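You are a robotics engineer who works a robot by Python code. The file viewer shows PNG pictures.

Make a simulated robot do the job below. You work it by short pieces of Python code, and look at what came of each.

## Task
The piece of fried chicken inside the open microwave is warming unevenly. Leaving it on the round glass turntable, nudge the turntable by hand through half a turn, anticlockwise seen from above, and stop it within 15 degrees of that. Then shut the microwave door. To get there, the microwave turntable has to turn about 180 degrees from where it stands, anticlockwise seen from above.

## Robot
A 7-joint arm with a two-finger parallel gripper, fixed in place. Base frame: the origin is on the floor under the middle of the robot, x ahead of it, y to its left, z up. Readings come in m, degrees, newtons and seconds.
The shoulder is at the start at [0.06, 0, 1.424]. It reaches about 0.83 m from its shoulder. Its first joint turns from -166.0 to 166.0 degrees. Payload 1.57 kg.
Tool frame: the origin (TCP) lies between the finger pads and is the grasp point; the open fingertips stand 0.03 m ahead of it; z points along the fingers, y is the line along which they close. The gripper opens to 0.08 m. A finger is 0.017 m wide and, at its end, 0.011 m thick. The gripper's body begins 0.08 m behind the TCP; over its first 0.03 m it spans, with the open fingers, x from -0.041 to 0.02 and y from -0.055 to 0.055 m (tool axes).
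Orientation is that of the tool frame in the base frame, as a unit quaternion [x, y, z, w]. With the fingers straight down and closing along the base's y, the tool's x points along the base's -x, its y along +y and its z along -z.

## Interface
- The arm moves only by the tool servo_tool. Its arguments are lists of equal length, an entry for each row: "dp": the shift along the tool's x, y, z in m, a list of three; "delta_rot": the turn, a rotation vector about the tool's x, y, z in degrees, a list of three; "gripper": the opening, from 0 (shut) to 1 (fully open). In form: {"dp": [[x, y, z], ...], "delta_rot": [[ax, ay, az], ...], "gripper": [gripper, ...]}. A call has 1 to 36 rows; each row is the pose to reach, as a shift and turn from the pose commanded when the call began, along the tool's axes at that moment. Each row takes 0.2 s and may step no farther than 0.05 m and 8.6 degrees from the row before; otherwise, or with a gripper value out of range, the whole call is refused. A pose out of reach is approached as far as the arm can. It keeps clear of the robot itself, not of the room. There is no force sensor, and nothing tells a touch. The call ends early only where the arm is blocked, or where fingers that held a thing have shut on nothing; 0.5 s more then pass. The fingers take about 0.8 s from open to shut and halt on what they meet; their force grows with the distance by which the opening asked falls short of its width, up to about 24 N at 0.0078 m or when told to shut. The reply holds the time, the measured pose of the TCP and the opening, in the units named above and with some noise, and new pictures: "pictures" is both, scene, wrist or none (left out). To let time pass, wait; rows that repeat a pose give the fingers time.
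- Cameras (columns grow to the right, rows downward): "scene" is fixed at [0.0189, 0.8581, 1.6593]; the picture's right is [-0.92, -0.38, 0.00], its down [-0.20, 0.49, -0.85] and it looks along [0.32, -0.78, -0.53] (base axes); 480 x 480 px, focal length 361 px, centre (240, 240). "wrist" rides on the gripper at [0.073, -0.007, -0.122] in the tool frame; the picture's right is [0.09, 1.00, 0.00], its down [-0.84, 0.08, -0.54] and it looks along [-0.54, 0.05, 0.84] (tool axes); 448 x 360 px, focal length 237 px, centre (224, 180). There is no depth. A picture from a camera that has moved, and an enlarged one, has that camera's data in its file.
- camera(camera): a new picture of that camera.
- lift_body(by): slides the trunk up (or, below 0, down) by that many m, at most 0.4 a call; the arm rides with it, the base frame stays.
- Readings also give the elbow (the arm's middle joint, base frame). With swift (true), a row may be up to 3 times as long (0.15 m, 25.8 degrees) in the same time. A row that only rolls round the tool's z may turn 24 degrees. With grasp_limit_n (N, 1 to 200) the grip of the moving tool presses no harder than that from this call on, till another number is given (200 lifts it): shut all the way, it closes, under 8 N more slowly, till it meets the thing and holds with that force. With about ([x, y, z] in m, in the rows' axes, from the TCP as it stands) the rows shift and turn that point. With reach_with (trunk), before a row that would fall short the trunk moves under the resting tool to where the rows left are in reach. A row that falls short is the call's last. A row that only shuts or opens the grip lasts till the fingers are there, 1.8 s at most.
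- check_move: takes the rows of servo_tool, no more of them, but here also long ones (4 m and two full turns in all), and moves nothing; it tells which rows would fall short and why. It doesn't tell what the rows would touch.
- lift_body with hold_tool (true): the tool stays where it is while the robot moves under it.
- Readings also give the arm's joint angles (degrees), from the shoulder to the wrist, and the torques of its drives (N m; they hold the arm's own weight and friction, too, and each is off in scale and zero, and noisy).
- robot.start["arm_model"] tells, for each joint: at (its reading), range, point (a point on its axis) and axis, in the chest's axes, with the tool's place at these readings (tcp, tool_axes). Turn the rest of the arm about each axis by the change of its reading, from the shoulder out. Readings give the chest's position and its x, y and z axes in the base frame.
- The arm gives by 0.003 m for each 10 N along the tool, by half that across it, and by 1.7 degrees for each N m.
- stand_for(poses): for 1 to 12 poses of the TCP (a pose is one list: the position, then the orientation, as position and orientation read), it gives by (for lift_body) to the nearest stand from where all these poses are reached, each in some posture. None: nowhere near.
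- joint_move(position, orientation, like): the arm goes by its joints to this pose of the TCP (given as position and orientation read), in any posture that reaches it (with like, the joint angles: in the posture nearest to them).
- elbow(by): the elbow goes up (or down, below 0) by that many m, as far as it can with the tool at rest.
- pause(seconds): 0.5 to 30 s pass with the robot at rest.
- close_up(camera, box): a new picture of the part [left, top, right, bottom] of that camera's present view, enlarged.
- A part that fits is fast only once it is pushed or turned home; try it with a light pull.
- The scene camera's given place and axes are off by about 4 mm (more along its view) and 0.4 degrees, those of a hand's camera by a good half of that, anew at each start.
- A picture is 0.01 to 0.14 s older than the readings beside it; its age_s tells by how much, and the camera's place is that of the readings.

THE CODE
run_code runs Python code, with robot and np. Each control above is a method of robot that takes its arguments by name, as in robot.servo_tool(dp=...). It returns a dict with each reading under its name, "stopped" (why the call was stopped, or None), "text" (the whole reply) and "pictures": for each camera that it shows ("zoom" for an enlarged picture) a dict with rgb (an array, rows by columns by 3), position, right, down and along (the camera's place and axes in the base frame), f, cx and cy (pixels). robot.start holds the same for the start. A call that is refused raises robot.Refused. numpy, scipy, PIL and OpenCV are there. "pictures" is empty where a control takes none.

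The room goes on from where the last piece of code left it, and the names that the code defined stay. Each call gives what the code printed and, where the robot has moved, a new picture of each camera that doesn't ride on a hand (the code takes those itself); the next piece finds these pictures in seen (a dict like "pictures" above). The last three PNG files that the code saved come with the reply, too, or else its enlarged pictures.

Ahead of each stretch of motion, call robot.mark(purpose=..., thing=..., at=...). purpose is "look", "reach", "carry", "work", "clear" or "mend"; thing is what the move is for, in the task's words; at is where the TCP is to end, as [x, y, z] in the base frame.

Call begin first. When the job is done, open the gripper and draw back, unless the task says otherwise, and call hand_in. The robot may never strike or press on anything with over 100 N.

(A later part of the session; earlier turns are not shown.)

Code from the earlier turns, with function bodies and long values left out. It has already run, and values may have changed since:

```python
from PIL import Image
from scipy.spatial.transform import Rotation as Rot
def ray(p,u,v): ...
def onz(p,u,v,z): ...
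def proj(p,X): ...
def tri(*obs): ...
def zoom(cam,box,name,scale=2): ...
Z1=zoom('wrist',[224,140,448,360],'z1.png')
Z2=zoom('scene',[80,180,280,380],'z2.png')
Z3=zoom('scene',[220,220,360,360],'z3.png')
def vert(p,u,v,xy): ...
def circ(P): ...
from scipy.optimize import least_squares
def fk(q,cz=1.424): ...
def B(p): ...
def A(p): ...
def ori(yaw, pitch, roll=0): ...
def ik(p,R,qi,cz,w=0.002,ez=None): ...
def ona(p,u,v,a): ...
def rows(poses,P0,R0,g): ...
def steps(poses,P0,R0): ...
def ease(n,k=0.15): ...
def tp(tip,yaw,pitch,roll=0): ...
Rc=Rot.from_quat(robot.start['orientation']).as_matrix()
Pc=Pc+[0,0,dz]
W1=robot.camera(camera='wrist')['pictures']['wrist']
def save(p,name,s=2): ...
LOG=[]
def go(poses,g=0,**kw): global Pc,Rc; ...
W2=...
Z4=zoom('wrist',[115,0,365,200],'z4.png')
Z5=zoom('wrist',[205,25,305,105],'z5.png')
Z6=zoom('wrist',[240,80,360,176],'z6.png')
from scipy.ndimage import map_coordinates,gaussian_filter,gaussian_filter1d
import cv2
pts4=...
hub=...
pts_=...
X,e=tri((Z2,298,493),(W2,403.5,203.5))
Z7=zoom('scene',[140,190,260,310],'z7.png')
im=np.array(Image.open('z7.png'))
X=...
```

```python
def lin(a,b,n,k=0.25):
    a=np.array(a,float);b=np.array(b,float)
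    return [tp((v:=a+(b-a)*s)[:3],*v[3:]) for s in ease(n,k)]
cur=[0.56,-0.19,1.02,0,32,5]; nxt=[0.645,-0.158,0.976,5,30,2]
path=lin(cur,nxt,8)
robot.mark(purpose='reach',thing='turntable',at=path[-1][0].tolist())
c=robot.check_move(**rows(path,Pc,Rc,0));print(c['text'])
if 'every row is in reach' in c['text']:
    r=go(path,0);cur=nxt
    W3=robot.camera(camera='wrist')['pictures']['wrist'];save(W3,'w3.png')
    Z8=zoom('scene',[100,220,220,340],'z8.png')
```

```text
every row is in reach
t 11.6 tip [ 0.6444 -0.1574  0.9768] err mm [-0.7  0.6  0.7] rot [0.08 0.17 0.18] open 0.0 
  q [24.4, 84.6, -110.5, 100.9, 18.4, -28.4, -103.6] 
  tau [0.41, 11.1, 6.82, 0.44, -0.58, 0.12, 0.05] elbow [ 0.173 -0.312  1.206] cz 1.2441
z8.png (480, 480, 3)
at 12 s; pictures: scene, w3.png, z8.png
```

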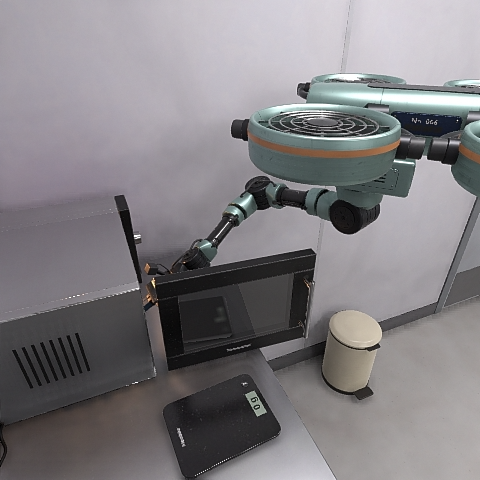

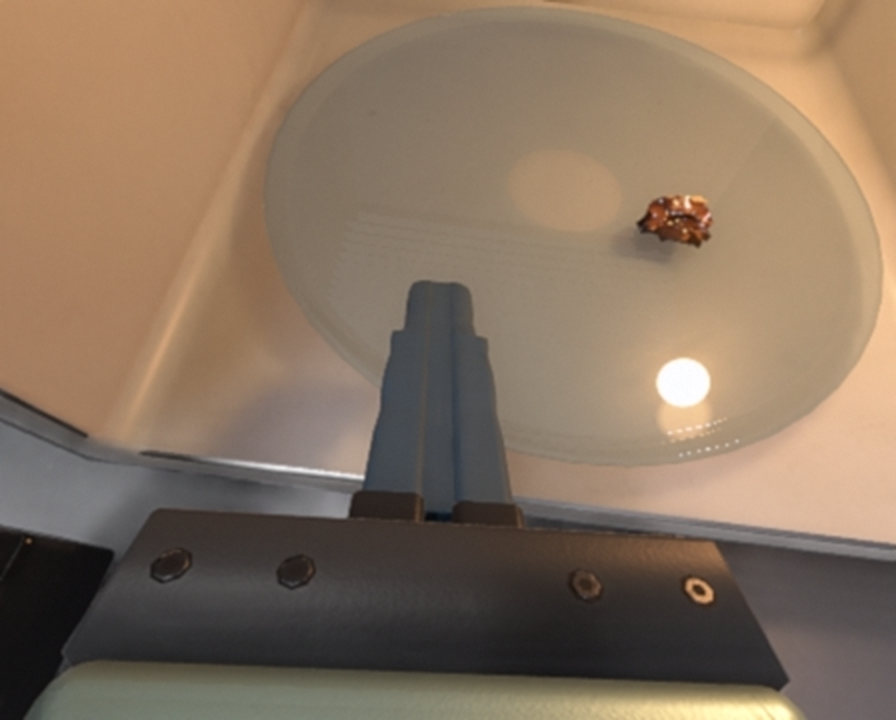

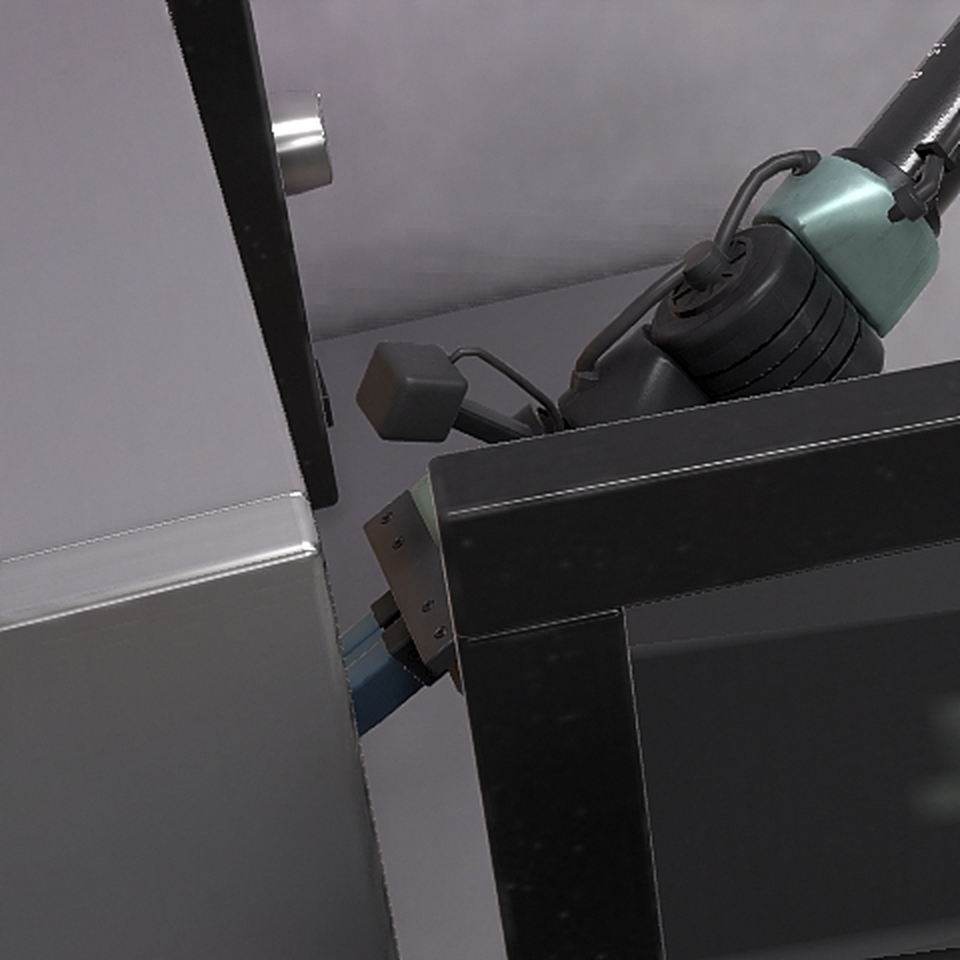

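```python
def big(p):
    # raw picture with matching intrinsics
    q=dict(p)
    return q
def raw(Z):
    q=dict(Z);q['f']/=2;q['cx']/=2;q['cy']/=2;return q
def edges(p,c,r,z,w=8,n=120,mask=None,sgn=1):
    im=p['rgb'].astype(float); ch=np.log(im[...,0]+5)*2-np.log(im[...,1]+5)
    ch=gaussian_filter(ch,0.8);out=[]
    for th in np.linspace(0,2*np.pi,n,endpoint=False):
        f=lambda t:proj(p,B([c[0]+r*np.cos(t),c[1]+r*np.sin(t),z]))
        u=f(th);t=f(th+.01)-f(th-.01);t/=np.linalg.norm(t);nn=np.array([t[1],-t[0]])
        if nn@(u-proj(p,B([c[0],c[1],z])))<0:nn=-nn
        s=np.arange(-w,w+.01,.25);U=u+s[:,None]*nn
        if U.min()<2 or U[:,0].max()>im.shape[1]-3 or U[:,1].max()>im.shape[0]-3:continue
        col=[map_coordinates(im[...,k],[U[:,1]-.5,U[:,0]-.5],order=1) for k in (0,2)]
        if (col[0]<col[1]*1.08).any():continue
        v=sum(map_coordinates(ch,[U[:,1]-.5+k*t[1],U[:,0]-.5+k*t[0]],order=1) for k in (-1,0,1))/3
        d=sgn*gaussian_filter1d(v,2,order=1);i=d.argmax()
        if 2<i<len(s)-3: out.append(U[i])
    return np.array(out)
def rcirc(P):
    P=np.array(P)[:,:2];c,r,_=circ(P)
    s=least_squares(lambda x:np.linalg.norm(P-x[:2],axis=1)-x[2],[*c,r],loss='cauchy',f_scale=0.0005)
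    return s.x,np.median(abs(s.fun)).round(5),len(P)
Z9=zoom('wrist',[245,55,365,151],'z9.png')
E={'Z1':(raw(Z1),edges(raw(Z1),(0.7443,-0.2176),0.1474,0.95)),'Z4':(raw(Z4),edges(raw(Z4),(0.7482,-0.2073),0.149,0.95)),'W3':(W3,edges(W3,(0.7482,-0.2073),0.149,0.95))}
H={'Z5':(raw(Z5),edges(raw(Z5),(0.7472,-0.2087),0.0296,0.94,sgn=-1)),'Z9':(raw(Z9),edges(raw(Z9),(0.7472,-0.2087),0.0296,0.94,w=14,sgn=-1))}
for z in (0.935,0.94,0.945,0.95,0.955):
    print(z)
    for k,(p,U) in {**E,**H}.items(): print('  ',k,rcirc([A(onz(p,*u,z)) for u in U]))
im=cv2.resize(W3['rgb'],None,fx=2,fy=2)
for u in E['W3'][1]:cv2.circle(im,(int(u[0]*2),int(u[1]*2)),1,(255,0,0),-1)
Image.fromarray(im).save('e.png')
```

```text
z9.png (360, 448, 3)
0.935
   Z1 (array([ 0.7684, -0.2207,  0.1559]), np.float64(0.00026), 53)
   Z4 (array([ 0.7688, -0.2096,  0.1606]), np.float64(0.00018), 90)
   W3 (array([ 0.7693, -0.2142,  0.1645]), np.float64(0.00021), 96)
   Z5 (array([ 0.7534, -0.2089,  0.0304]), np.float64(6e-05), 120)
   Z9 (array([ 0.755 , -0.2113,  0.0307]), np.float64(6e-05), 120)
0.94
   Z1 (array([ 0.7607, -0.2204,  0.1539]), np.float64(0.00026), 53)
   Z4 (array([ 0.7622, -0.2092,  0.1571]), np.float64(0.00018), 90)
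   W3 (array([ 0.7632, -0.2128,  0.1599]), np.float64(0.0002), 96)
   Z5 (array([ 0.7471, -0.2085,  0.0297]), np.float64(6e-05), 120)
   Z9 (array([ 0.7493, -0.2099,  0.0298]), np.float64(6e-05), 120)
0.945
   Z1 (array([ 0.7529, -0.2201,  0.1518]), np.float64(0.00026), 53)
   Z4 (array([ 0.7556, -0.2088,  0.1536]), np.float64(0.00018), 90)
   W3 (array([ 0.7571, -0.2114,  0.1554]), np.float64(0.00019), 96)
   Z5 (array([ 0.7409, -0.2081,  0.0291]), np.float64(6e-05), 120)
   Z9 (array([ 0.7436, -0.2086,  0.029 ]), np.float64(6e-05), 120)
0.95
   Z1 (array([ 0.7452, -0.2198,  0.1498]), np.float64(0.00026), 53)
   Z4 (array([ 0.749 , -0.2083,  0.1501]), np.float64(0.00017), 90)
   W3 (array([ 0.751 , -0.21  ,  0.1508]), np.float64(0.00019), 96)
   Z5 (array([ 0.7346, -0.2077,  0.0284]), np.float64(6e-05), 120)
   Z9 (array([ 0.7379, -0.2073,  0.0281]), np.float64(5e-05), 120)
0.955
   Z1 (array([ 0.7374, -0.2195,  0.1477]), np.float64(0.00025), 53)
   Z4 (array([ 0.7424, -0.2079,  0.1465]), np.float64(0.00017), 90)
   W3 (array([ 0.7449, -0.2086,  0.1462]), np.float64(0.00018), 96)
   Z5 (array([ 0.7284, -0.2073,  0.0277]), np.float64(6e-05), 120)
   Z9 (array([ 0.7322, -0.206 ,  0.0273]), np.float64(5e-05), 120)
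at 12 s; pictures: z9.png, e.png
```

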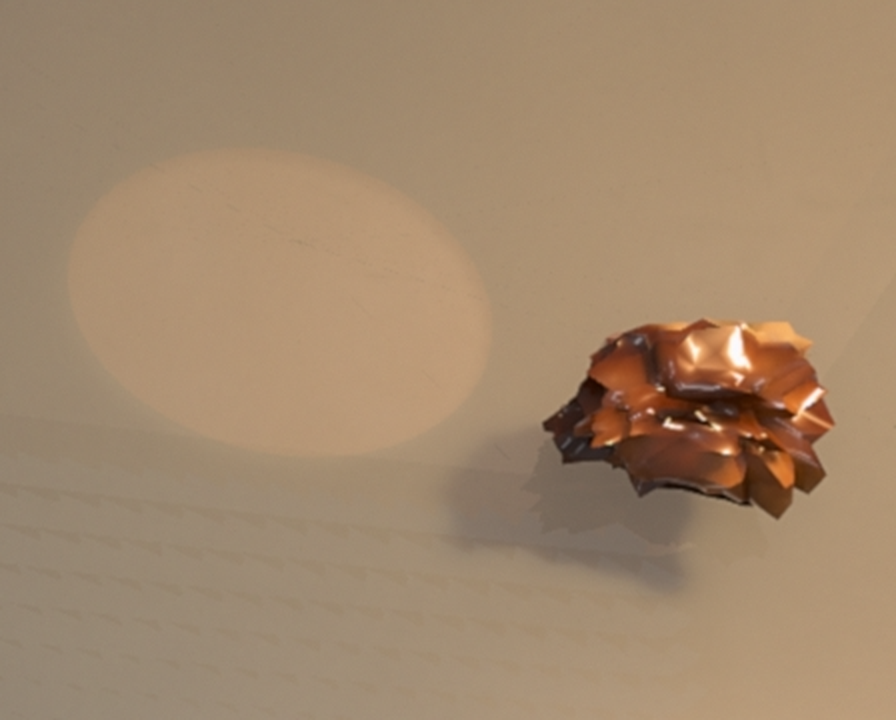

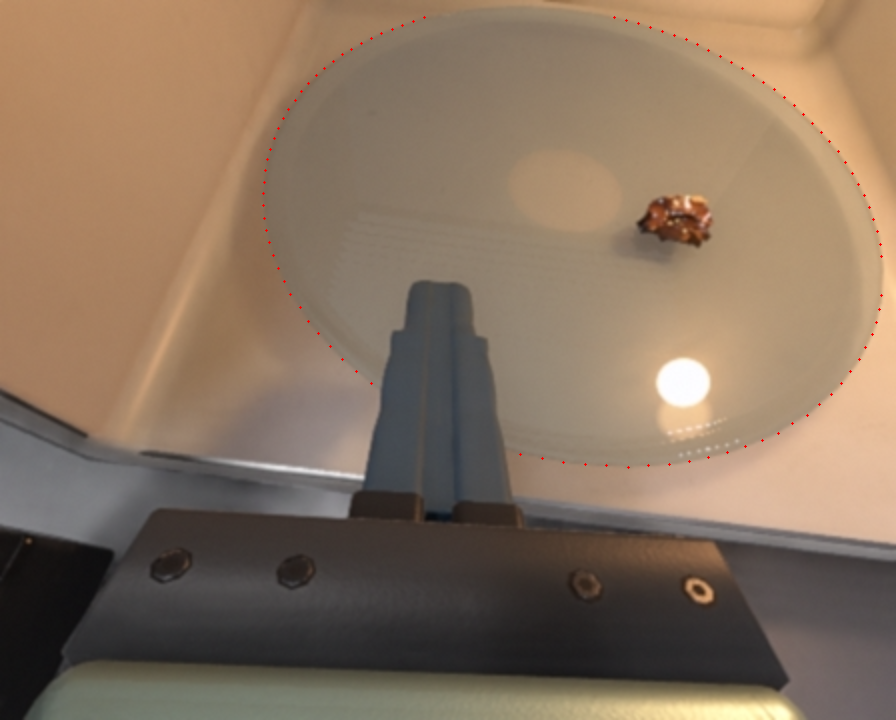

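```python
def corr(p,x):
    C=np.array([p['right'],p['down'],p['along']]).T
    q=dict(p);q['position']=np.array(p['position'])+C@x[:3]
    C=C@Rot.from_rotvec(x[3:6]).as_matrix();q['right'],q['down'],q['along']=C.T;return q
grp={'Z1':0,'Z4':1,'Z5':1,'W3':2,'Z9':2}
feat=[((518,429),(542,425)),((533,459),(563,463)),((605,481),(639,497)),((727,484),(779,518)),((748,457),(808,492)),((760,390),(835,425)),((712,305),(789,322)),((293,293),(299,242))]
def res(x):
    e=[x[:3]/0.002,x[3:6]/np.radians(.25)]
    c=x[6:8];pe=x[12:30].reshape(3,6)
    e+= [(pe[:,:3]/0.0005).ravel(),(pe[:,3:]/np.radians(.08)).ravel()]
    for D,(r,z) in ((E,x[8:10]),(H,x[10:12])):
        for k,(p,U) in D.items():
            pp=corr(p,x[:6]+pe[grp[k]])
            P=np.array([A(onz(pp,*u,z))[:2] for u in U[::2 if D is E else 6]])
            d=(np.linalg.norm(P-c,axis=1)-r)/0.0006
            e.append(np.sign(d)*np.sqrt(np.log1p(d*d)))
    for a,b in feat:
        X,ee=tri((corr(Z5,x[:6]+pe[1]),*a),(corr(Z9,x[:6]+pe[2]),*b));e.append([ee[0]/0.0003])
    return np.concatenate(e)
s=least_squares(res,np.r_[np.zeros(6),0.748,-0.212,0.15,0.95,0.03,0.94,np.zeros(18)],x_scale=0.001,max_nfev=60)
print(s.x[:3],np.degrees(s.x[3:6]),s.x[6:12],s.cost);print(np.sqrt(np.diag(np.linalg.inv(s.jac.T@s.jac)))[:12])
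CX=s.x[:6];pe=s.x[12:].reshape(3,6);print(pe)
F3=[]
for a,b in feat:
    X,ee=tri((corr(Z5,CX+pe[1]),*a),(corr(Z9,CX+pe[2]),*b));print(A(X),ee[0]);F3.append(A(X))
F3=np.array(F3)
rr=LOG[-1];Pm=np.array(rr['position']);Rm=Rot.from_quat(rr['orientation']).as_matrix()
for y in (-.011,0,.011):print(2*proj(W3,Pm+Rm@[.0085,y,.03]),2*proj(corr(W3,CX),Pm+Rm@[.0085,y,.03]))
for uv in ((750,608),(895,565),(808,97),(328,350),(770,719),(895,672)):print(ona(corr(Z1,CX),*uv,0.588))
```

```text
[ 0.0033 -0.0001 -0.001 ] [0.026  0.2646 0.1049] [ 0.7508 -0.2146  0.151   0.9505  0.0301  0.9389] 13.70662771483591
[0.0008 0.0008 0.002  0.0012 0.0013 0.0023 0.0022 0.0009 0.0009 0.002
 0.0002 0.002 ]
[[ 0.0001 -0.     -0.      0.0007  0.0005 -0.0004]
 [ 0.0005 -0.0004 -0.0003  0.0007  0.0004  0.0009]
 [-0.0004  0.0004  0.0003 -0.0013 -0.0004 -0.0003]]
[ 0.7224 -0.2462  0.9482] 5.7251575737671335e-05
[ 0.7141 -0.2474  0.9503] 8.65544345386862e-06
[ 0.7118 -0.2577  0.9485] 3.4481512640552374e-05
[ 0.7097 -0.2743  0.95  ] 3.377223531490436e-05
[ 0.7121 -0.2769  0.9525] 5.0903674391916176e-05
[ 0.7172 -0.2774  0.9591] 7.592904087385818e-05
[ 0.7294 -0.2714  0.9629] 3.1214936132197445e-05
[ 0.7509 -0.2148  0.9481] 8.492595468851884e-05
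[413.4312 275.4085] [401.5593 276.3933]
[445.4745 278.281 ] [433.469  279.2142]
[477.3007 281.134 ] [465.1443 282.0143]
[ 0.588  -0.2237  1.1588]
[ 0.588  -0.1704  1.1597]
[ 0.588  -0.0523  0.9348]
[ 0.588  -0.379   0.9362]
[ 0.588  -0.2381  1.1937]
[ 0.588  -0.1925  1.1901]
at 12 s; pictures: none, as the robot has not moved
```

```python
C0=np.array([0.751,-0.2135]);RAD=0.10
def arc(phi,z):
    # phi: 0 at the left, 90 at the front, 180 at the right
    t=np.radians(90+phi);yaw=12*np.cos(np.radians(phi))
    return [C0[0]+RAD*np.cos(t)+0.004*np.cos(np.radians(yaw)),C0[1]+RAD*np.sin(t)+0.004*np.sin(np.radians(yaw)),z,yaw,30,0]
T=lambda v:tp(v[:3],*v[3:])
nxt=arc(0,0.963)
path=lin(cur,nxt,9)
full=path+[T(arc(p,0.953)) for p in np.linspace(0,190,20)]
q=np.array(LOG[-1]['joint angles'])
for p,R in full[::2]:
    q,e=ik(p,R,q,1.244);pts=fk(q,1.244)[2];print(q.round(0),round(e,3),A(pts[3]).round(3),A(pts[5]).round(3))
c=robot.check_move(**rows(full,Pc,Rc,0));print(c['text'])
if 'every row is in reach' in c['text']:
    robot.mark(purpose='reach',thing='turntable',at=T(arc(0,0.953))[0].tolist())
    r=go(path,0);cur=nxt
    rr=robot.camera(camera='wrist');W4=rr['pictures']['wrist'];save(W4,'w4.png');print(rr['text'])
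    Z10=zoom('wrist',[175,105,265,177],'z10.png')
```

```text
[  23.   85. -111.   99.   19.  -28. -104.] 0.0 [ 0.179 -0.308  1.207] [ 0.43  -0.176  1.103]
[  17.   86. -111.   92.   21.  -24. -105.] 0.0 [ 0.205 -0.293  1.21 ] [ 0.458 -0.172  1.1  ]
[  11.   87. -113.   84.   25.  -19. -106.] 0.0 [ 0.233 -0.273  1.214] [ 0.49  -0.167  1.096]
[   3.   88. -116.   74.   29.  -13. -106.] 0.0 [ 0.262 -0.247  1.22 ] [ 0.521 -0.161  1.093]
[  -2.   89. -119.   67.   31.   -9. -106.] 0.0 [ 0.277 -0.229  1.223] [ 0.539 -0.158  1.091]
[   3.   86. -116.   72.   27.  -12. -106.] 0.0 [ 0.263 -0.244  1.21 ] [ 0.521 -0.159  1.081]
[  10.   84. -113.   83.   22.  -18. -106.] 0.0 [ 0.233 -0.271  1.203] [ 0.488 -0.166  1.081]
[  17.   83. -112.   89.   19.  -21. -106.] 0.0 [ 0.206 -0.291  1.198] [ 0.46  -0.178  1.081]
[  22.   83. -112.   93.   17.  -24. -105.] 0.0 [ 0.184 -0.303  1.195] [ 0.441 -0.195  1.081]
[  25.   82. -112.   93.   17.  -25. -104.] 0.0 [ 0.172 -0.309  1.193] [ 0.434 -0.213  1.081]
[  24.   82. -111.   89.   18.  -25. -104.] 0.0 [ 0.172 -0.309  1.194] [ 0.441 -0.232  1.081]
[  21.   83. -111.   82.   20.  -24. -104.] 0.0 [ 0.186 -0.302  1.195] [ 0.46  -0.249  1.081]
[  16.   83. -112.   71.   25.  -21. -104.] 0.0 [ 0.211 -0.287  1.198] [ 0.488 -0.261  1.081]
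[   7.   85. -116.   58.   33.  -16. -105.] 0.0 [ 0.246 -0.26   1.202] [ 0.521 -0.267  1.081]
[  -7.   88. -136.   40.   51.   -4. -101.] 0.0 [ 0.291 -0.209  1.211] [ 0.556 -0.267  1.081]
every row is in reach
t 13.8 tip [ 0.7543 -0.1125  0.9638] err mm [-0.6  0.1  0.8] rot [ 0.1  -0.07  0.26] open 0.0 
  q [-1.1, 88.9, -119.0, 67.9, 31.2, -9.0, -105.6] 
  tau [-0.47, 16.03, 5.45, -1.98, 0.04, 0.17, 0.09] elbow [ 0.276 -0.231  1.221] cz 1.2441
taken
z10.png (360, 448, 3)
at 14 s; pictures: scene, w4.png, z10.png
```

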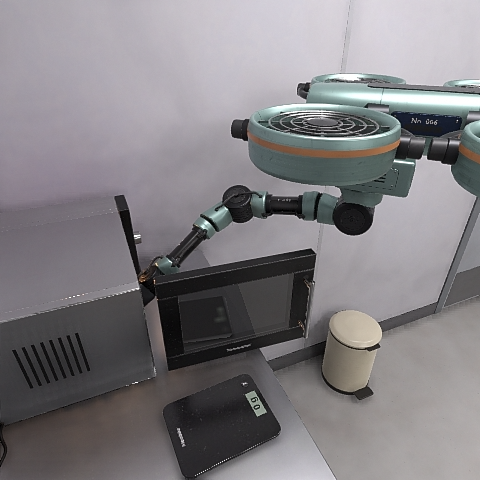

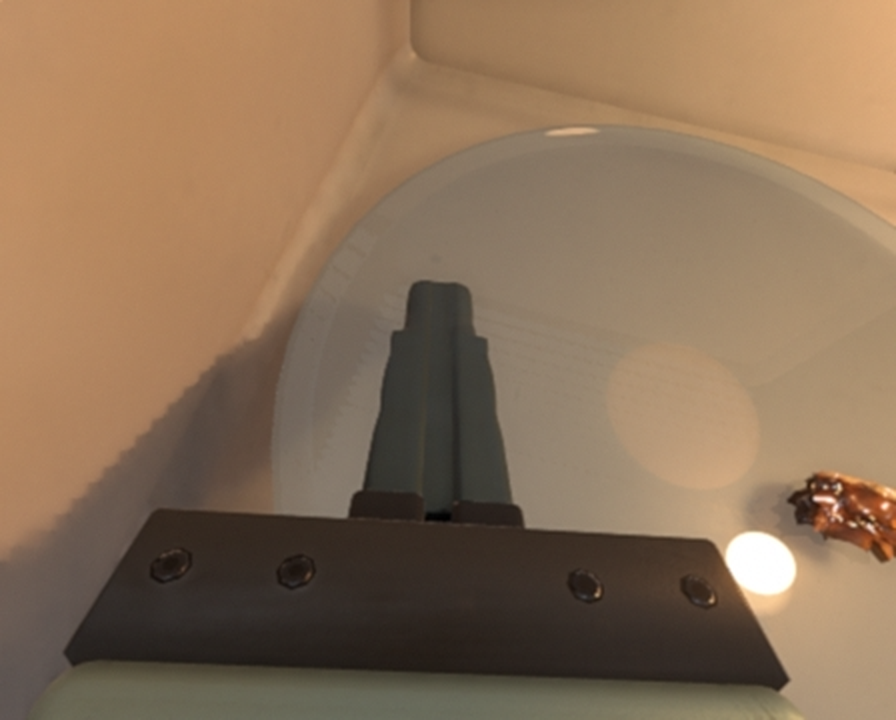

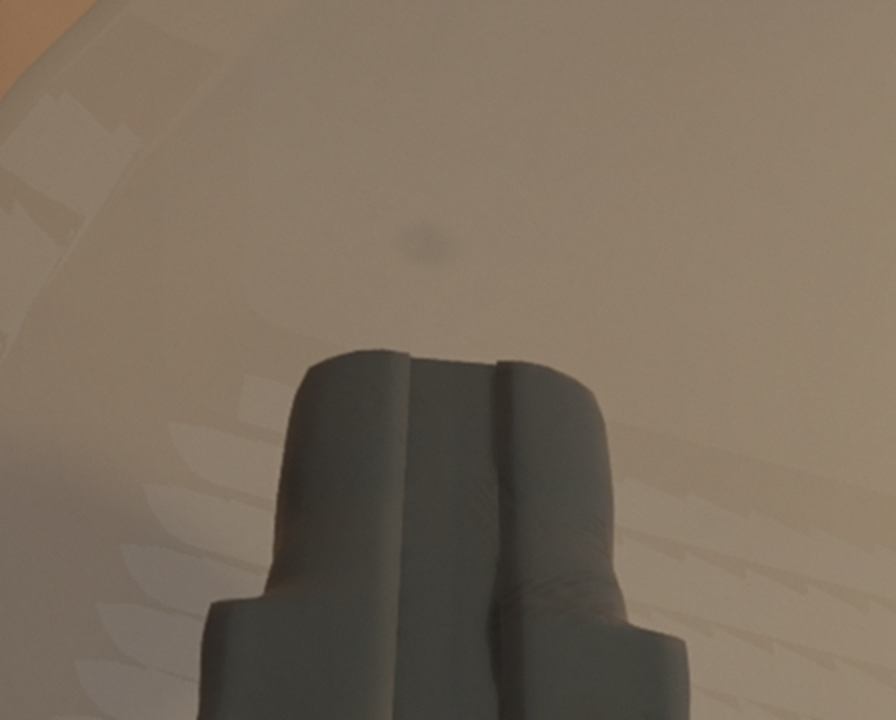

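```python
cc=lambda p:corr(p,CX)
X,e=tri((cc(Z10),427,243),(cc(Z4),160,157),(cc(W3),186.5,56.5));print(A(X),e)
X,e=tri((Z10,427,243),(Z4,160,157),(W3,186.5,56.5));print(A(X),e)
Z11=zoom('wrist',[298,165,448,285],'z11.png')
U=edges(W4,(0.751,-0.211),0.151,0.9505)
for z in (0.945,0.95,0.955):print(z,rcirc([A(onz(cc(W4),*u,z)) for u in U]))
print(A(onz(cc(Z6),469,372,0.947)))
```

```text
[ 0.7914 -0.1048  0.9395] [np.float64(0.0006640677895118168), np.float64(0.0016109155300099403), np.float64(0.0010565013953951514)]
[ 0.7886 -0.1006  0.9405] [np.float64(0.0009970913417870256), np.float64(0.0017920445254248022), np.float64(0.0008559952880839959)]
z11.png (360, 448, 3)
0.945 (array([ 0.7521, -0.2206,  0.159 ]), np.float64(0.00023), 59)
0.95 (array([ 0.7492, -0.2178,  0.1541]), np.float64(0.00023), 59)
0.955 (array([ 0.7463, -0.215 ,  0.1491]), np.float64(0.00022), 59)
[ 0.633  -0.2842  0.947 ]
at 14 s; pictures: z11.png
```

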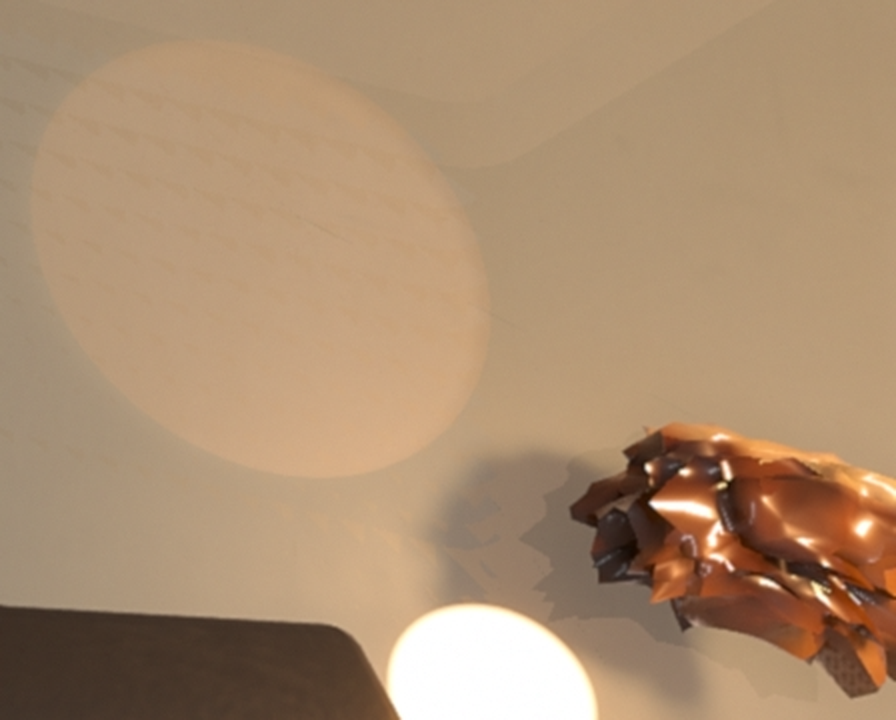

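```python
for i,uv in ((0,(571,514)),(1,(599,583)),(2,(684,631)),(7,(325,230))):
    X,e=tri((cc(Z5),*feat[i][0]),(cc(Z9),*feat[i][1]),(cc(Z11),*uv));print(A(X),np.round(e,4))
def Jv(r):
    P,R,pts,ax=fk(np.array(r['joint angles']),r['chest position'][2]);tip=P+0.03*R[:,2]
    return A(np.cross(ax,tip-pts))
J=Jv(LOG[-1]);print(J)
tau0=np.array(LOG[-1]['joint torques'])
for z in (0.956,0.954,0.952):
    nxt=arc(0,z);r=go(lin(cur,nxt,2 if z==0.956 else 1),0);cur=nxt
    d=np.array(r['joint torques'])-tau0
    Fz=-(J[:,2]@d)/(J[:,2]@J[:,2]);print(z,d,'Fz',Fz)
    if Fz>3.5:break
```

```text
[ 0.7188 -0.2451  0.952 ] [0.0013 0.0006 0.0009]
[ 0.7113 -0.2466  0.9535] [0.0013 0.0006 0.0009]
[ 0.7091 -0.2567  0.9517] [0.0014 0.0005 0.0011]
[ 0.7434 -0.2142  0.9552] [0.0018 0.0009 0.0022]
[[-0.0709 -0.7118  0.    ]
 [ 0.2016 -0.194   0.562 ]
 [ 0.1927  0.1879  0.4423]
 [-0.1906  0.5079 -0.1202]
 [-0.0211  0.0068 -0.0334]
 [-0.0167  0.2472  0.0604]
 [-0.      0.     -0.    ]]
t 14.4 tip [ 0.7541 -0.113   0.9593] err mm [-0.8 -0.4  3.2] rot [-0.01  0.18  0.25] open 0.0 
  q [-1.2, 87.7, -118.5, 67.1, 30.2, -8.9, -105.8] 
  tau [-0.29, 12.84, 4.39, -1.81, -0.05, 0.1, 0.01] elbow [ 0.276 -0.232  1.22 ] cz 1.2442
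0.956 [ 0.18 -3.19 -1.06  0.17 -0.09 -0.07 -0.08] Fz 4.302345222958748
at 14 s; pictures: scene
```

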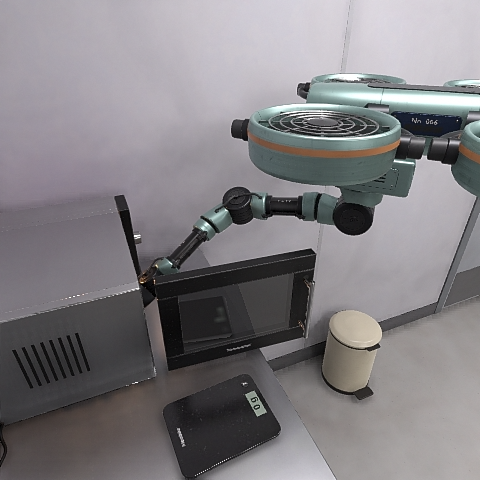

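```python
ZP=0.955
W5=robot.camera(camera='wrist')['pictures']['wrist']
path=[T(arc(45*s,ZP)) for s in ease(10,0.25)]
robot.mark(purpose='work',thing='turntable',at=T(arc(180,ZP))[0].tolist())
r=go(path,0);cur=arc(45,ZP)
W6=robot.camera(camera='wrist')['pictures']['wrist'];save(W5,'w5.png');save(W6,'w6.png')
```

```text
t 16.7 tip [ 0.6836 -0.1411  0.9596] err mm [-0.7  0.9  4.3] rot [0.41 0.56 0.06] open 0.0 
  q [16.3, 83.3, -111.4, 88.8, 20.5, -20.6, -107.8] 
  tau [-0.18, 10.48, 3.16, -0.64, 0.42, -0.12, 0.05] elbow [ 0.21  -0.289  1.194] cz 1.2437
at 17 s; pictures: scene, w5.png, w6.png
```

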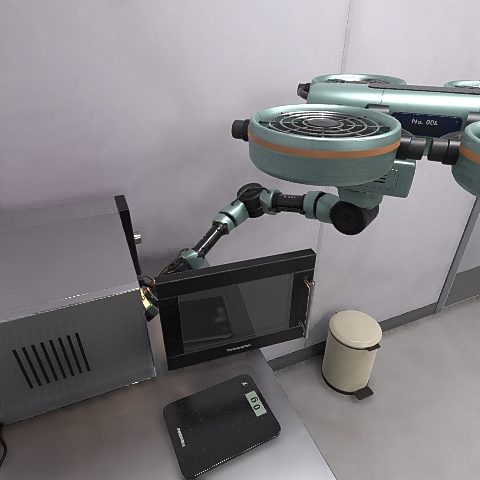

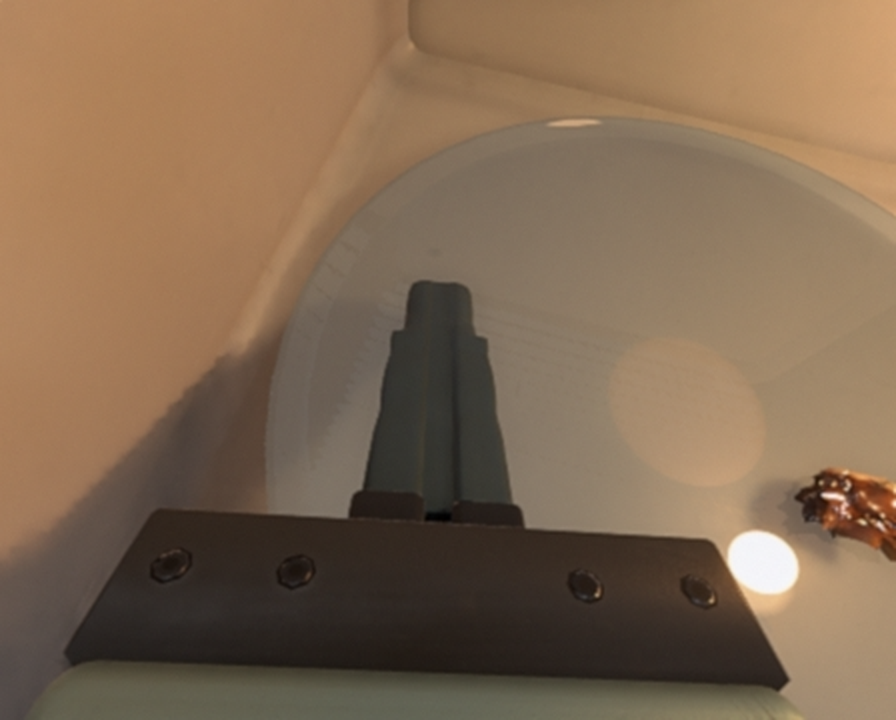

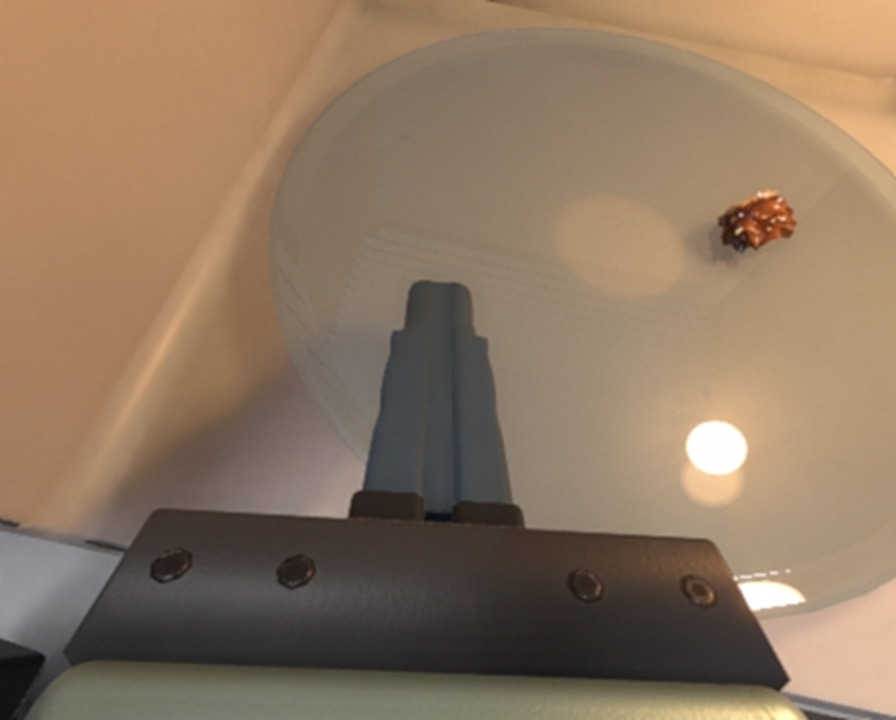

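```python
from scipy.ndimage import label,binary_closing,binary_fill_holes
def chick(p,guess,zc=0.960,zr=0.953,show=False):
    im=p['rgb'].astype(float);u,v=map(int,guess);w=34
    m=np.zeros(im.shape[:2],bool);m[max(v-w,0):v+w,max(u-w,0):u+w]=1
    bg=np.median(im[m],axis=0)
    k=m&((im[...,0]/(im[...,1]+1)>bg[0]/bg[1]*1.15)|(im.sum(2)<bg.sum()*0.6))
    k=binary_fill_holes(binary_closing(k,iterations=2));L,n=label(k);i=np.bincount(L[L>0]).argmax();vv,uu=np.nonzero(L==i)
    X=A(onz(cc(p),uu.mean()+.5,vv.mean()+.5,zc))
    U=edges(cc(p),(0.748,-0.215),0.150,zr);c=rcirc([A(onz(cc(p),*u,zr)) for u in U])[0]
    d=X[:2]-c[:2];return np.degrees(np.arctan2(d[1],d[0])).round(1),np.linalg.norm(d).round(4),c
print(chick(W2,(277,68)));print(chick(W3,(338,110)));print(chick(W6,(378,110)))
```

```text
(np.float64(-125.6), np.float64(0.0571), array([ 0.7463, -0.2135,  0.1489]))
(np.float64(-125.6), np.float64(0.0571), array([ 0.7494, -0.2145,  0.1496]))
(np.float64(-81.0), np.float64(0.0526), array([ 0.7474, -0.2139,  0.1491]))
at 17 s; pictures: none, as the robot has not moved
```

```python
path=[T(arc(45+135*s,ZP)) for s in ease(26,0.15)]
c=robot.check_move(**rows(path,Pc,Rc,0));print(c['text'])
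if 'every row is in reach' in c['text']:
    r=go(path,0);cur=arc(180,ZP)
    W7=robot.camera(camera='wrist')['pictures']['wrist'];save(W7,'w7.png')
```

```text
every row is in reach
t 22.3 tip [ 0.756  -0.313   0.9589] err mm [1.  1.1 3.8] rot [ 0.37  0.28 -0.09] open 0.0 
  q [2.2, 86.0, -120.1, 50.9, 40.1, -11.9, -107.2] 
  tau [0.57, 13.83, 2.66, -2.87, 0.19, -0.19, 0.02] elbow [ 0.265 -0.244  1.206] cz 1.2437
at 22 s; pictures: scene, w7.png
```

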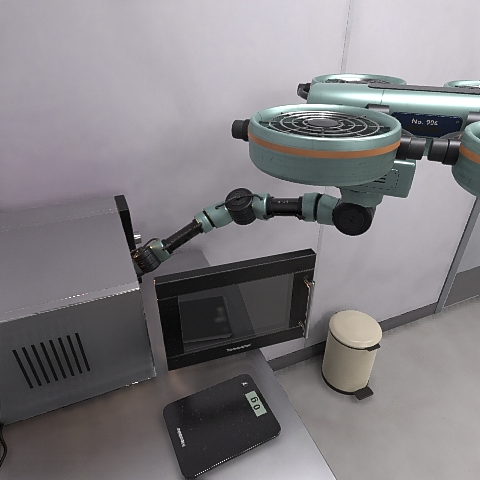

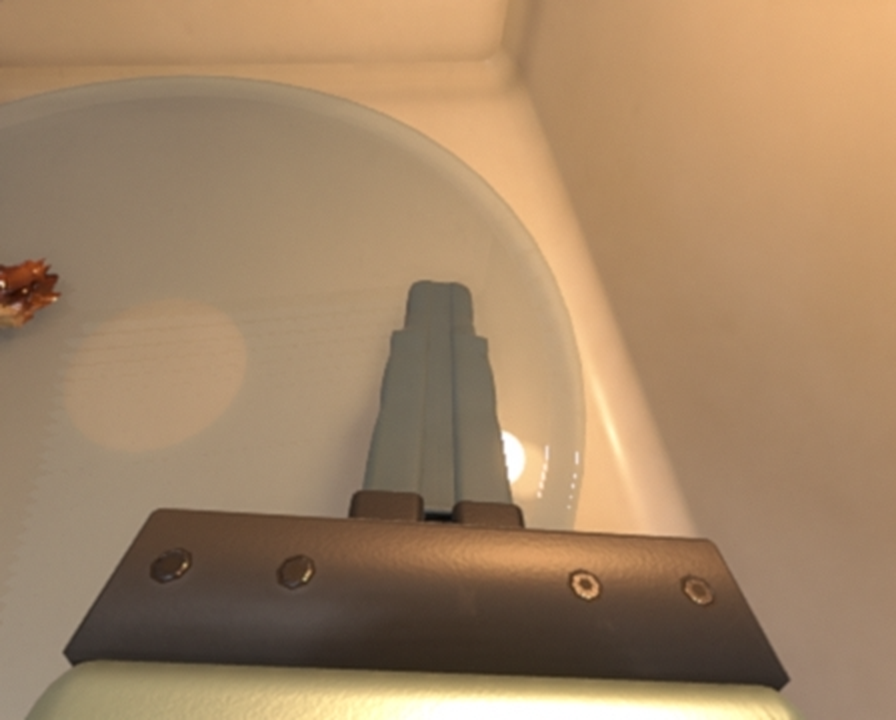

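```python
Z12=zoom('wrist',[0,115,150,235],'z12.png')
U=edges(cc(W7),(0.748,-0.215),0.150,0.953);c7=rcirc([A(onz(cc(W7),*u,0.953)) for u in U]);print(c7)
U=edges(cc(W4),(0.748,-0.215),0.150,0.953);c4=rcirc([A(onz(cc(W4),*u,0.953)) for u in U]);print(c4)
def pol(p,uv,z,c):
    d=A(onz(cc(p),*uv,z))[:2]-c[:2];return np.degrees(np.arctan2(d[1],d[0])).round(1),np.linalg.norm(d).round(4)
for uv in ((571,514),(599,583),(684,631)):print(pol(Z11,uv,0.952,c4[0]))
for uv in ((31,147),(29.5,138),(22.5,130)):print(pol(W7,uv,0.952,c7[0]))
```

```text
z12.png (360, 448, 3)
(array([ 0.7504, -0.2141,  0.1503]), np.float64(0.00012), 54)
(array([ 0.7481, -0.2159,  0.1505]), np.float64(0.00018), 59)
(np.float64(-133.6), np.float64(0.0418))
(np.float64(-137.5), np.float64(0.0486))
(np.float64(-132.6), np.float64(0.0569))
(np.float64(46.5), np.float64(0.0405))
(np.float64(41.4), np.float64(0.048))
(np.float64(40.8), np.float64(0.0579))
at 22 s; pictures: z12.png
```

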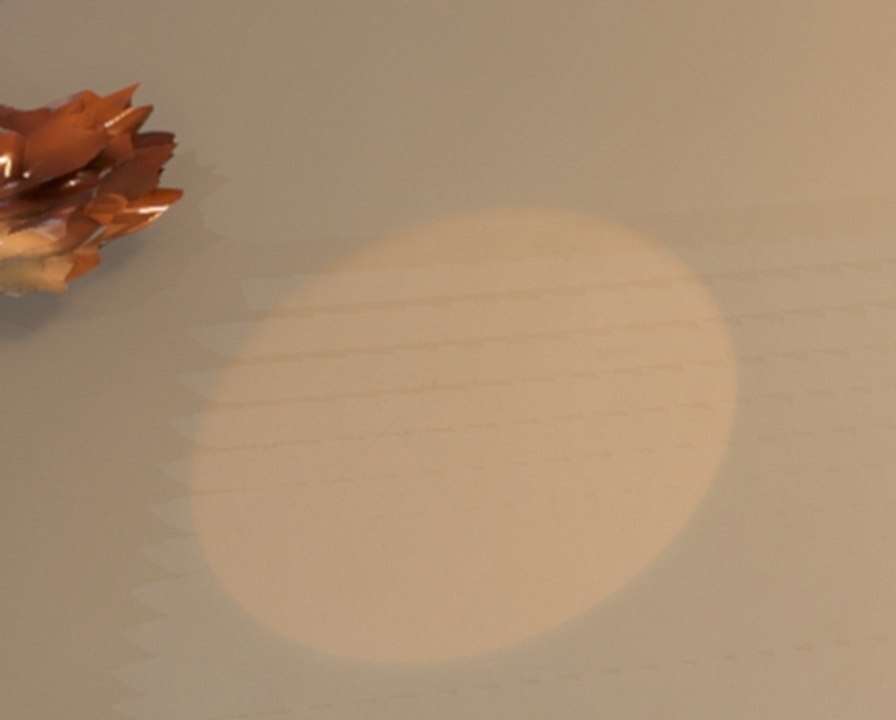

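```python
from scipy.interpolate import PchipInterpolator
def spl(keys,n,k=0.2,ts=None):
    K=np.array(keys,float)
    if ts is None:
        d=np.linalg.norm(np.diff(K[:,:3],axis=0),axis=1)**0.6;ts=np.r_[0,np.cumsum(d)]/d.sum()
    f=PchipInterpolator(ts,K);return [T(f(s)) for s in ease(n,k)]
nxt=[0.60,-0.225,0.985,0,32,0]
keys=[cur,arc(180,0.968),[0.735,-0.303,0.977,-10.5,30,0],[0.65,-0.25,0.978,-4,30,0],nxt]
path=spl(keys,14)
robot.mark(purpose='clear',thing='turntable',at=path[-1][0].tolist())
r=go(path,0);cur=nxt
W8=robot.camera(camera='wrist')['pictures']['wrist'];save(W8,'w8.png')
g8=proj(cc(W8),B([0.778,-0.167,0.958]))
for zc in (0.956,0.958,0.96):print(zc,chick(W3,(338,110),zc),chick(W8,g8,zc))
```

```text
t 25.4 tip [ 0.5991 -0.2248  0.9843] err mm [-1.   0.1 -0.8] rot [0.14 0.14 0.28] open 0.0 
  q [34.5, 90.4, -112.3, 107.0, 21.9, -27.3, -105.1] 
  tau [-0.83, 11.47, 6.25, -0.56, -0.32, 0.24, 0.02] elbow [ 0.123 -0.334  1.234] cz 1.2432
0.956 (np.float64(-120.7), np.float64(0.0567), array([ 0.7494, -0.2145,  0.1496])) (np.float64(59.7), np.float64(0.0538), array([ 0.7482, -0.2129,  0.1493]))
0.958 (np.float64(-123.2), np.float64(0.0569), array([ 0.7494, -0.2145,  0.1496])) (np.float64(62.3), np.float64(0.0517), array([ 0.7482, -0.2129,  0.1493]))
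0.96 (np.float64(-125.6), np.float64(0.0571), array([ 0.7494, -0.2145,  0.1496])) (np.float64(65.1), np.float64(0.0498), array([ 0.7482, -0.2129,  0.1493]))
at 25 s; pictures: scene, w8.png
```

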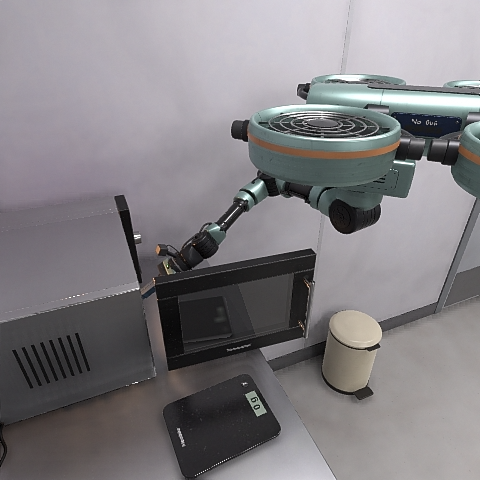

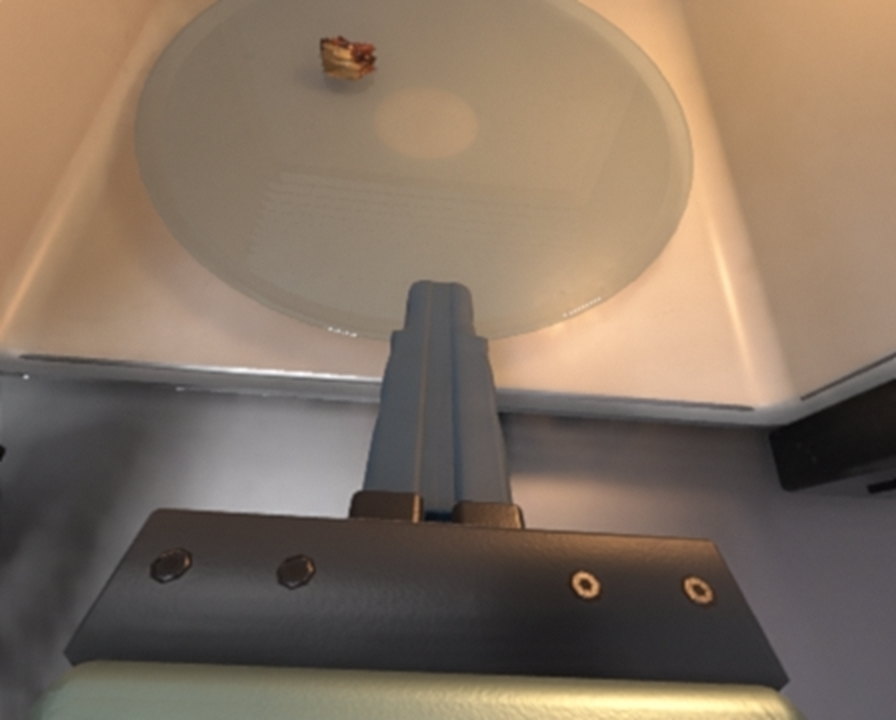

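```python
X,e=tri((cc(W2),89,208),(cc(W3),57,275.5));print('door inner bottom corner',A(X),e)
for z in (0.90,0.905,0.91):print(z,A(onz(cc(W2),89,208,z)),A(onz(cc(W3),57,275.5,z)),A(onz(Z2,425,915,z)),'panel',A(onz(cc(W2),403.5,203.5,z)),A(onz(cc(W8),391.5,245,z)),A(onz(Z2,298,493,z)))
for z in (1.175,1.18,1.185):
    print(z,'door top',A(onz(Z2,362,503,z)),A(onz(Z2,355,467,z)),A(onz(Z3,660,235,z)),A(onz(Z3,626,195,z)),'panel',A(onz(Z2,233,141,z)),A(onz(Z2,211,71,z)))
HG=np.array([0.557,-0.022])
def doorpt(th,rho,off):
    t=np.radians(th);u=np.array([-np.sin(t),-np.cos(t)]);n=np.array([-np.cos(t),np.sin(t)])
    return HG+rho*u+off*n
def dpose(th,off,z=1.15,rho=0.24):
    s=np.clip(1-th/95,0,1)
    return [*doorpt(th,rho,off),z,0,85-30*s,0]
q=np.array(LOG[-1]['joint angles'])
mid=[0.47,-0.20,0.99,0,55,0]
for v,cz in [(mid,1.244),(mid,1.494),(dpose(95,0.04,1.23),1.494)]+[(dpose(t,0.011),1.494) for t in (95,80,60,40,20,0)]:
    q,e=ik(*T(v),q,cz);pts=fk(q,cz)[2];print(np.round(v,3),q.round(0),round(e,3),A(pts[3]).round(3),A(pts[5]).round(3))
```

```text
door inner bottom corner [ 0.5543 -0.0429  0.9071] [np.float64(3.070800863963696e-05), np.float64(3.070800863959582e-05)]
0.9 [ 0.5567 -0.0388  0.9   ] [ 0.5545 -0.0387  0.9   ] [ 0.5563 -0.0267  0.9   ] panel [ 0.5619 -0.4071  0.9   ] [ 0.5601 -0.4065  0.9   ] [ 0.5572 -0.4076  0.9   ]
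0.905 [ 0.555  -0.0417  0.905 ] [ 0.5544 -0.0417  0.905 ] [ 0.5567 -0.0226  0.905 ] panel [ 0.5601 -0.4031  0.905 ] [ 0.559  -0.4025  0.905 ] [ 0.5576 -0.401   0.905 ]
0.91 [ 0.5533 -0.0447  0.91  ] [ 0.5543 -0.0446  0.91  ] [ 0.5572 -0.0185  0.91  ] panel [ 0.5583 -0.3991  0.91  ] [ 0.5579 -0.3985  0.91  ] [ 0.558  -0.3944  0.91  ]
1.175 door top [ 0.5552 -0.0271  1.175 ] [ 0.5529 -0.0541  1.175 ] [0.1783 0.0057 1.175 ] [ 0.1755 -0.0206  1.175 ] panel [ 0.5577 -0.406   1.175 ] [ 0.5567 -0.5152  1.175 ]
1.18 door top [ 0.5559 -0.0207  1.18  ] [ 0.5536 -0.0474  1.18  ] [0.1829 0.0118 1.18  ] [ 0.1801 -0.0143  1.18  ] panel [ 0.5584 -0.3957  1.18  ] [ 0.5573 -0.5038  1.18  ]
1.185 door top [ 0.5565 -0.0143  1.185 ] [ 0.5543 -0.0407  1.185 ] [0.1874 0.0178 1.185 ] [ 0.1847 -0.0079  1.185 ] panel [ 0.559  -0.3854  1.185 ] [ 0.558  -0.4923  1.185 ]
[ 0.47 -0.2   0.99  0.   55.    0.  ] [  38.  118. -117.  126.   60.  -29. -115.] 0.0 [ 0.103 -0.306  1.375] [ 0.324 -0.2    1.199]
[ 0.47 -0.2   0.99  0.   55.    0.  ] [  35.   72. -131.   98.   22.  -31. -116.] 0.0 [ 0.113 -0.313  1.383] [ 0.324 -0.2    1.199]
[ 0.321  0.039  1.23   0.    85.     0.   ] [  6. 102. -97. 138.  88. -76. -92.] 0.0 [ 0.251 -0.251  1.553] [0.299 0.039 1.484]
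[ 0.319  0.01   1.15   0.    85.     0.   ] [   9.   95. -113.  137.   71.  -70.  -93.] 0.0 [ 0.242 -0.267  1.51 ] [0.297 0.01  1.404]
[ 0.319 -0.053  1.15   0.    80.263  0.   ] [  23.   99. -117.  142.   64.  -64. -100.] 0.0 [ 0.179 -0.308  1.53 ] [ 0.276 -0.053  1.401]
[ 0.344 -0.132  1.15   0.    73.947  0.   ] [  37.  104. -120.  139.   59.  -52. -114.] 0.0 [ 0.109 -0.33   1.552] [ 0.273 -0.132  1.395]
[ 0.394 -0.199  1.15   0.    67.632  0.   ] [  41.  105. -121.  128.   61.  -41. -126.] 0.0 [ 0.088 -0.334  1.555] [ 0.297 -0.199  1.386]
[ 0.465 -0.244  1.15   0.    61.316  0.   ] [  37.  102. -122.  113.   65.  -33. -135.] 0.0 [ 0.107 -0.333  1.54 ] [ 0.342 -0.244  1.374]
[ 0.546 -0.262  1.15   0.    55.     0.   ] [  29.   97. -121.   97.   68.  -28. -140.] 0.0 [ 0.148 -0.323  1.514] [ 0.4   -0.262  1.359]
at 25 s; pictures: none, as the robot has not moved
```

```python
HG=np.array([0.557,-0.019])
mid=[0.51,-0.20,0.99,0,45,0]
path=lin(cur,mid,7)
over=dpose(95,0.045,1.205)
robot.mark(purpose='reach',thing='microwave door',at=T(over)[0].tolist())
r=go(path,0);cur=mid
cz0=r['chest position'][2]
r=robot.lift_body(by=0.25);print(r['text'])
cur=list(mid);cur[2]+=0.25;Pc=Pc+[0,0,0.25]
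print(A(np.array(r['position'])-Pc))
W9=robot.camera(camera='wrist')['pictures']['wrist'];save(W9,'w9.png')
keys=[cur,[0.37,-0.05,1.24,0,75,0],[0.325,0.025,1.23,0,84,0],over]
path=spl(keys,14)
down=spl([over,dpose(95,0.043,1.17),dpose(95,0.03,1.152)],4)
sweep=[T(dpose(95*(1-s),0.012)) for s in np.linspace(0,1,16)]
c=robot.check_move(**rows(path+down+sweep,Pc,Rc,0));print(c['text'],steps(path,Pc,Rc))
if 'every row is in reach' in c['text']:
    r=go(path,0);cur=over
    W10=robot.camera(camera='wrist')['pictures']['wrist'];save(W10,'w10.png')
    Z13=zoom('scene',[120,180,340,400],'z13.png')
```

```text
t 27.3 tip [ 0.5094 -0.1978  0.9903] err mm [-0.7  2.1  0.2] rot [0.14 0.29 0.21] open 0.0 
  q [38.9, 107.2, -115.0, 124.3, 38.9, -32.0, -104.9] 
  tau [-0.84, 10.23, 5.53, -1.45, -0.31, 0.2, 0.04] elbow [ 0.099 -0.325  1.323] cz 1.2427
clock: 30.8
position: [0.4859, 0.2046, 1.2602]
orientation: [0.854, 0.352, 0.355, -0.148]
opening: 0.0
joint angles: [38.9, 107.1, -115.0, 124.2, 39.0, -32.0, -105.0]
joint torques: [0.31, 10.13, 5.81, -0.94, -0.31, 0.22, 0.03]
elbow: [0.3014, -0.1613, 1.5699]
trunk travel left (down, up): [-0.869, 0.121]
chest position: [0.0012, 0.0011, 1.4915]
chest axes: [[1.0, 0.0, -0.0001], [0.0, 1.0, 0.0], [0.0001, 0.0, 1.0]]
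[-0.0005  0.0011 -0.001 ]
every row is in reach (np.float64(0.03534931556372943), np.float64(5.764051280179602))
t 34.0 tip [0.3204 0.0482 1.2043] err mm [-1.6  1.3 -0.7] rot [ 0.29  0.33 -0.21] open 0.0 
  q [2.1, 102.6, -102.9, 137.9, 83.4, -71.9, -88.9] 
  tau [0.36, 7.67, 4.64, -0.71, -0.2, 0.09, 0.03] elbow [ 0.262 -0.236  1.549] cz 1.4936
z13.png (480, 480, 3)
at 34 s; pictures: scene, w9.png, w10.png, z13.png
```

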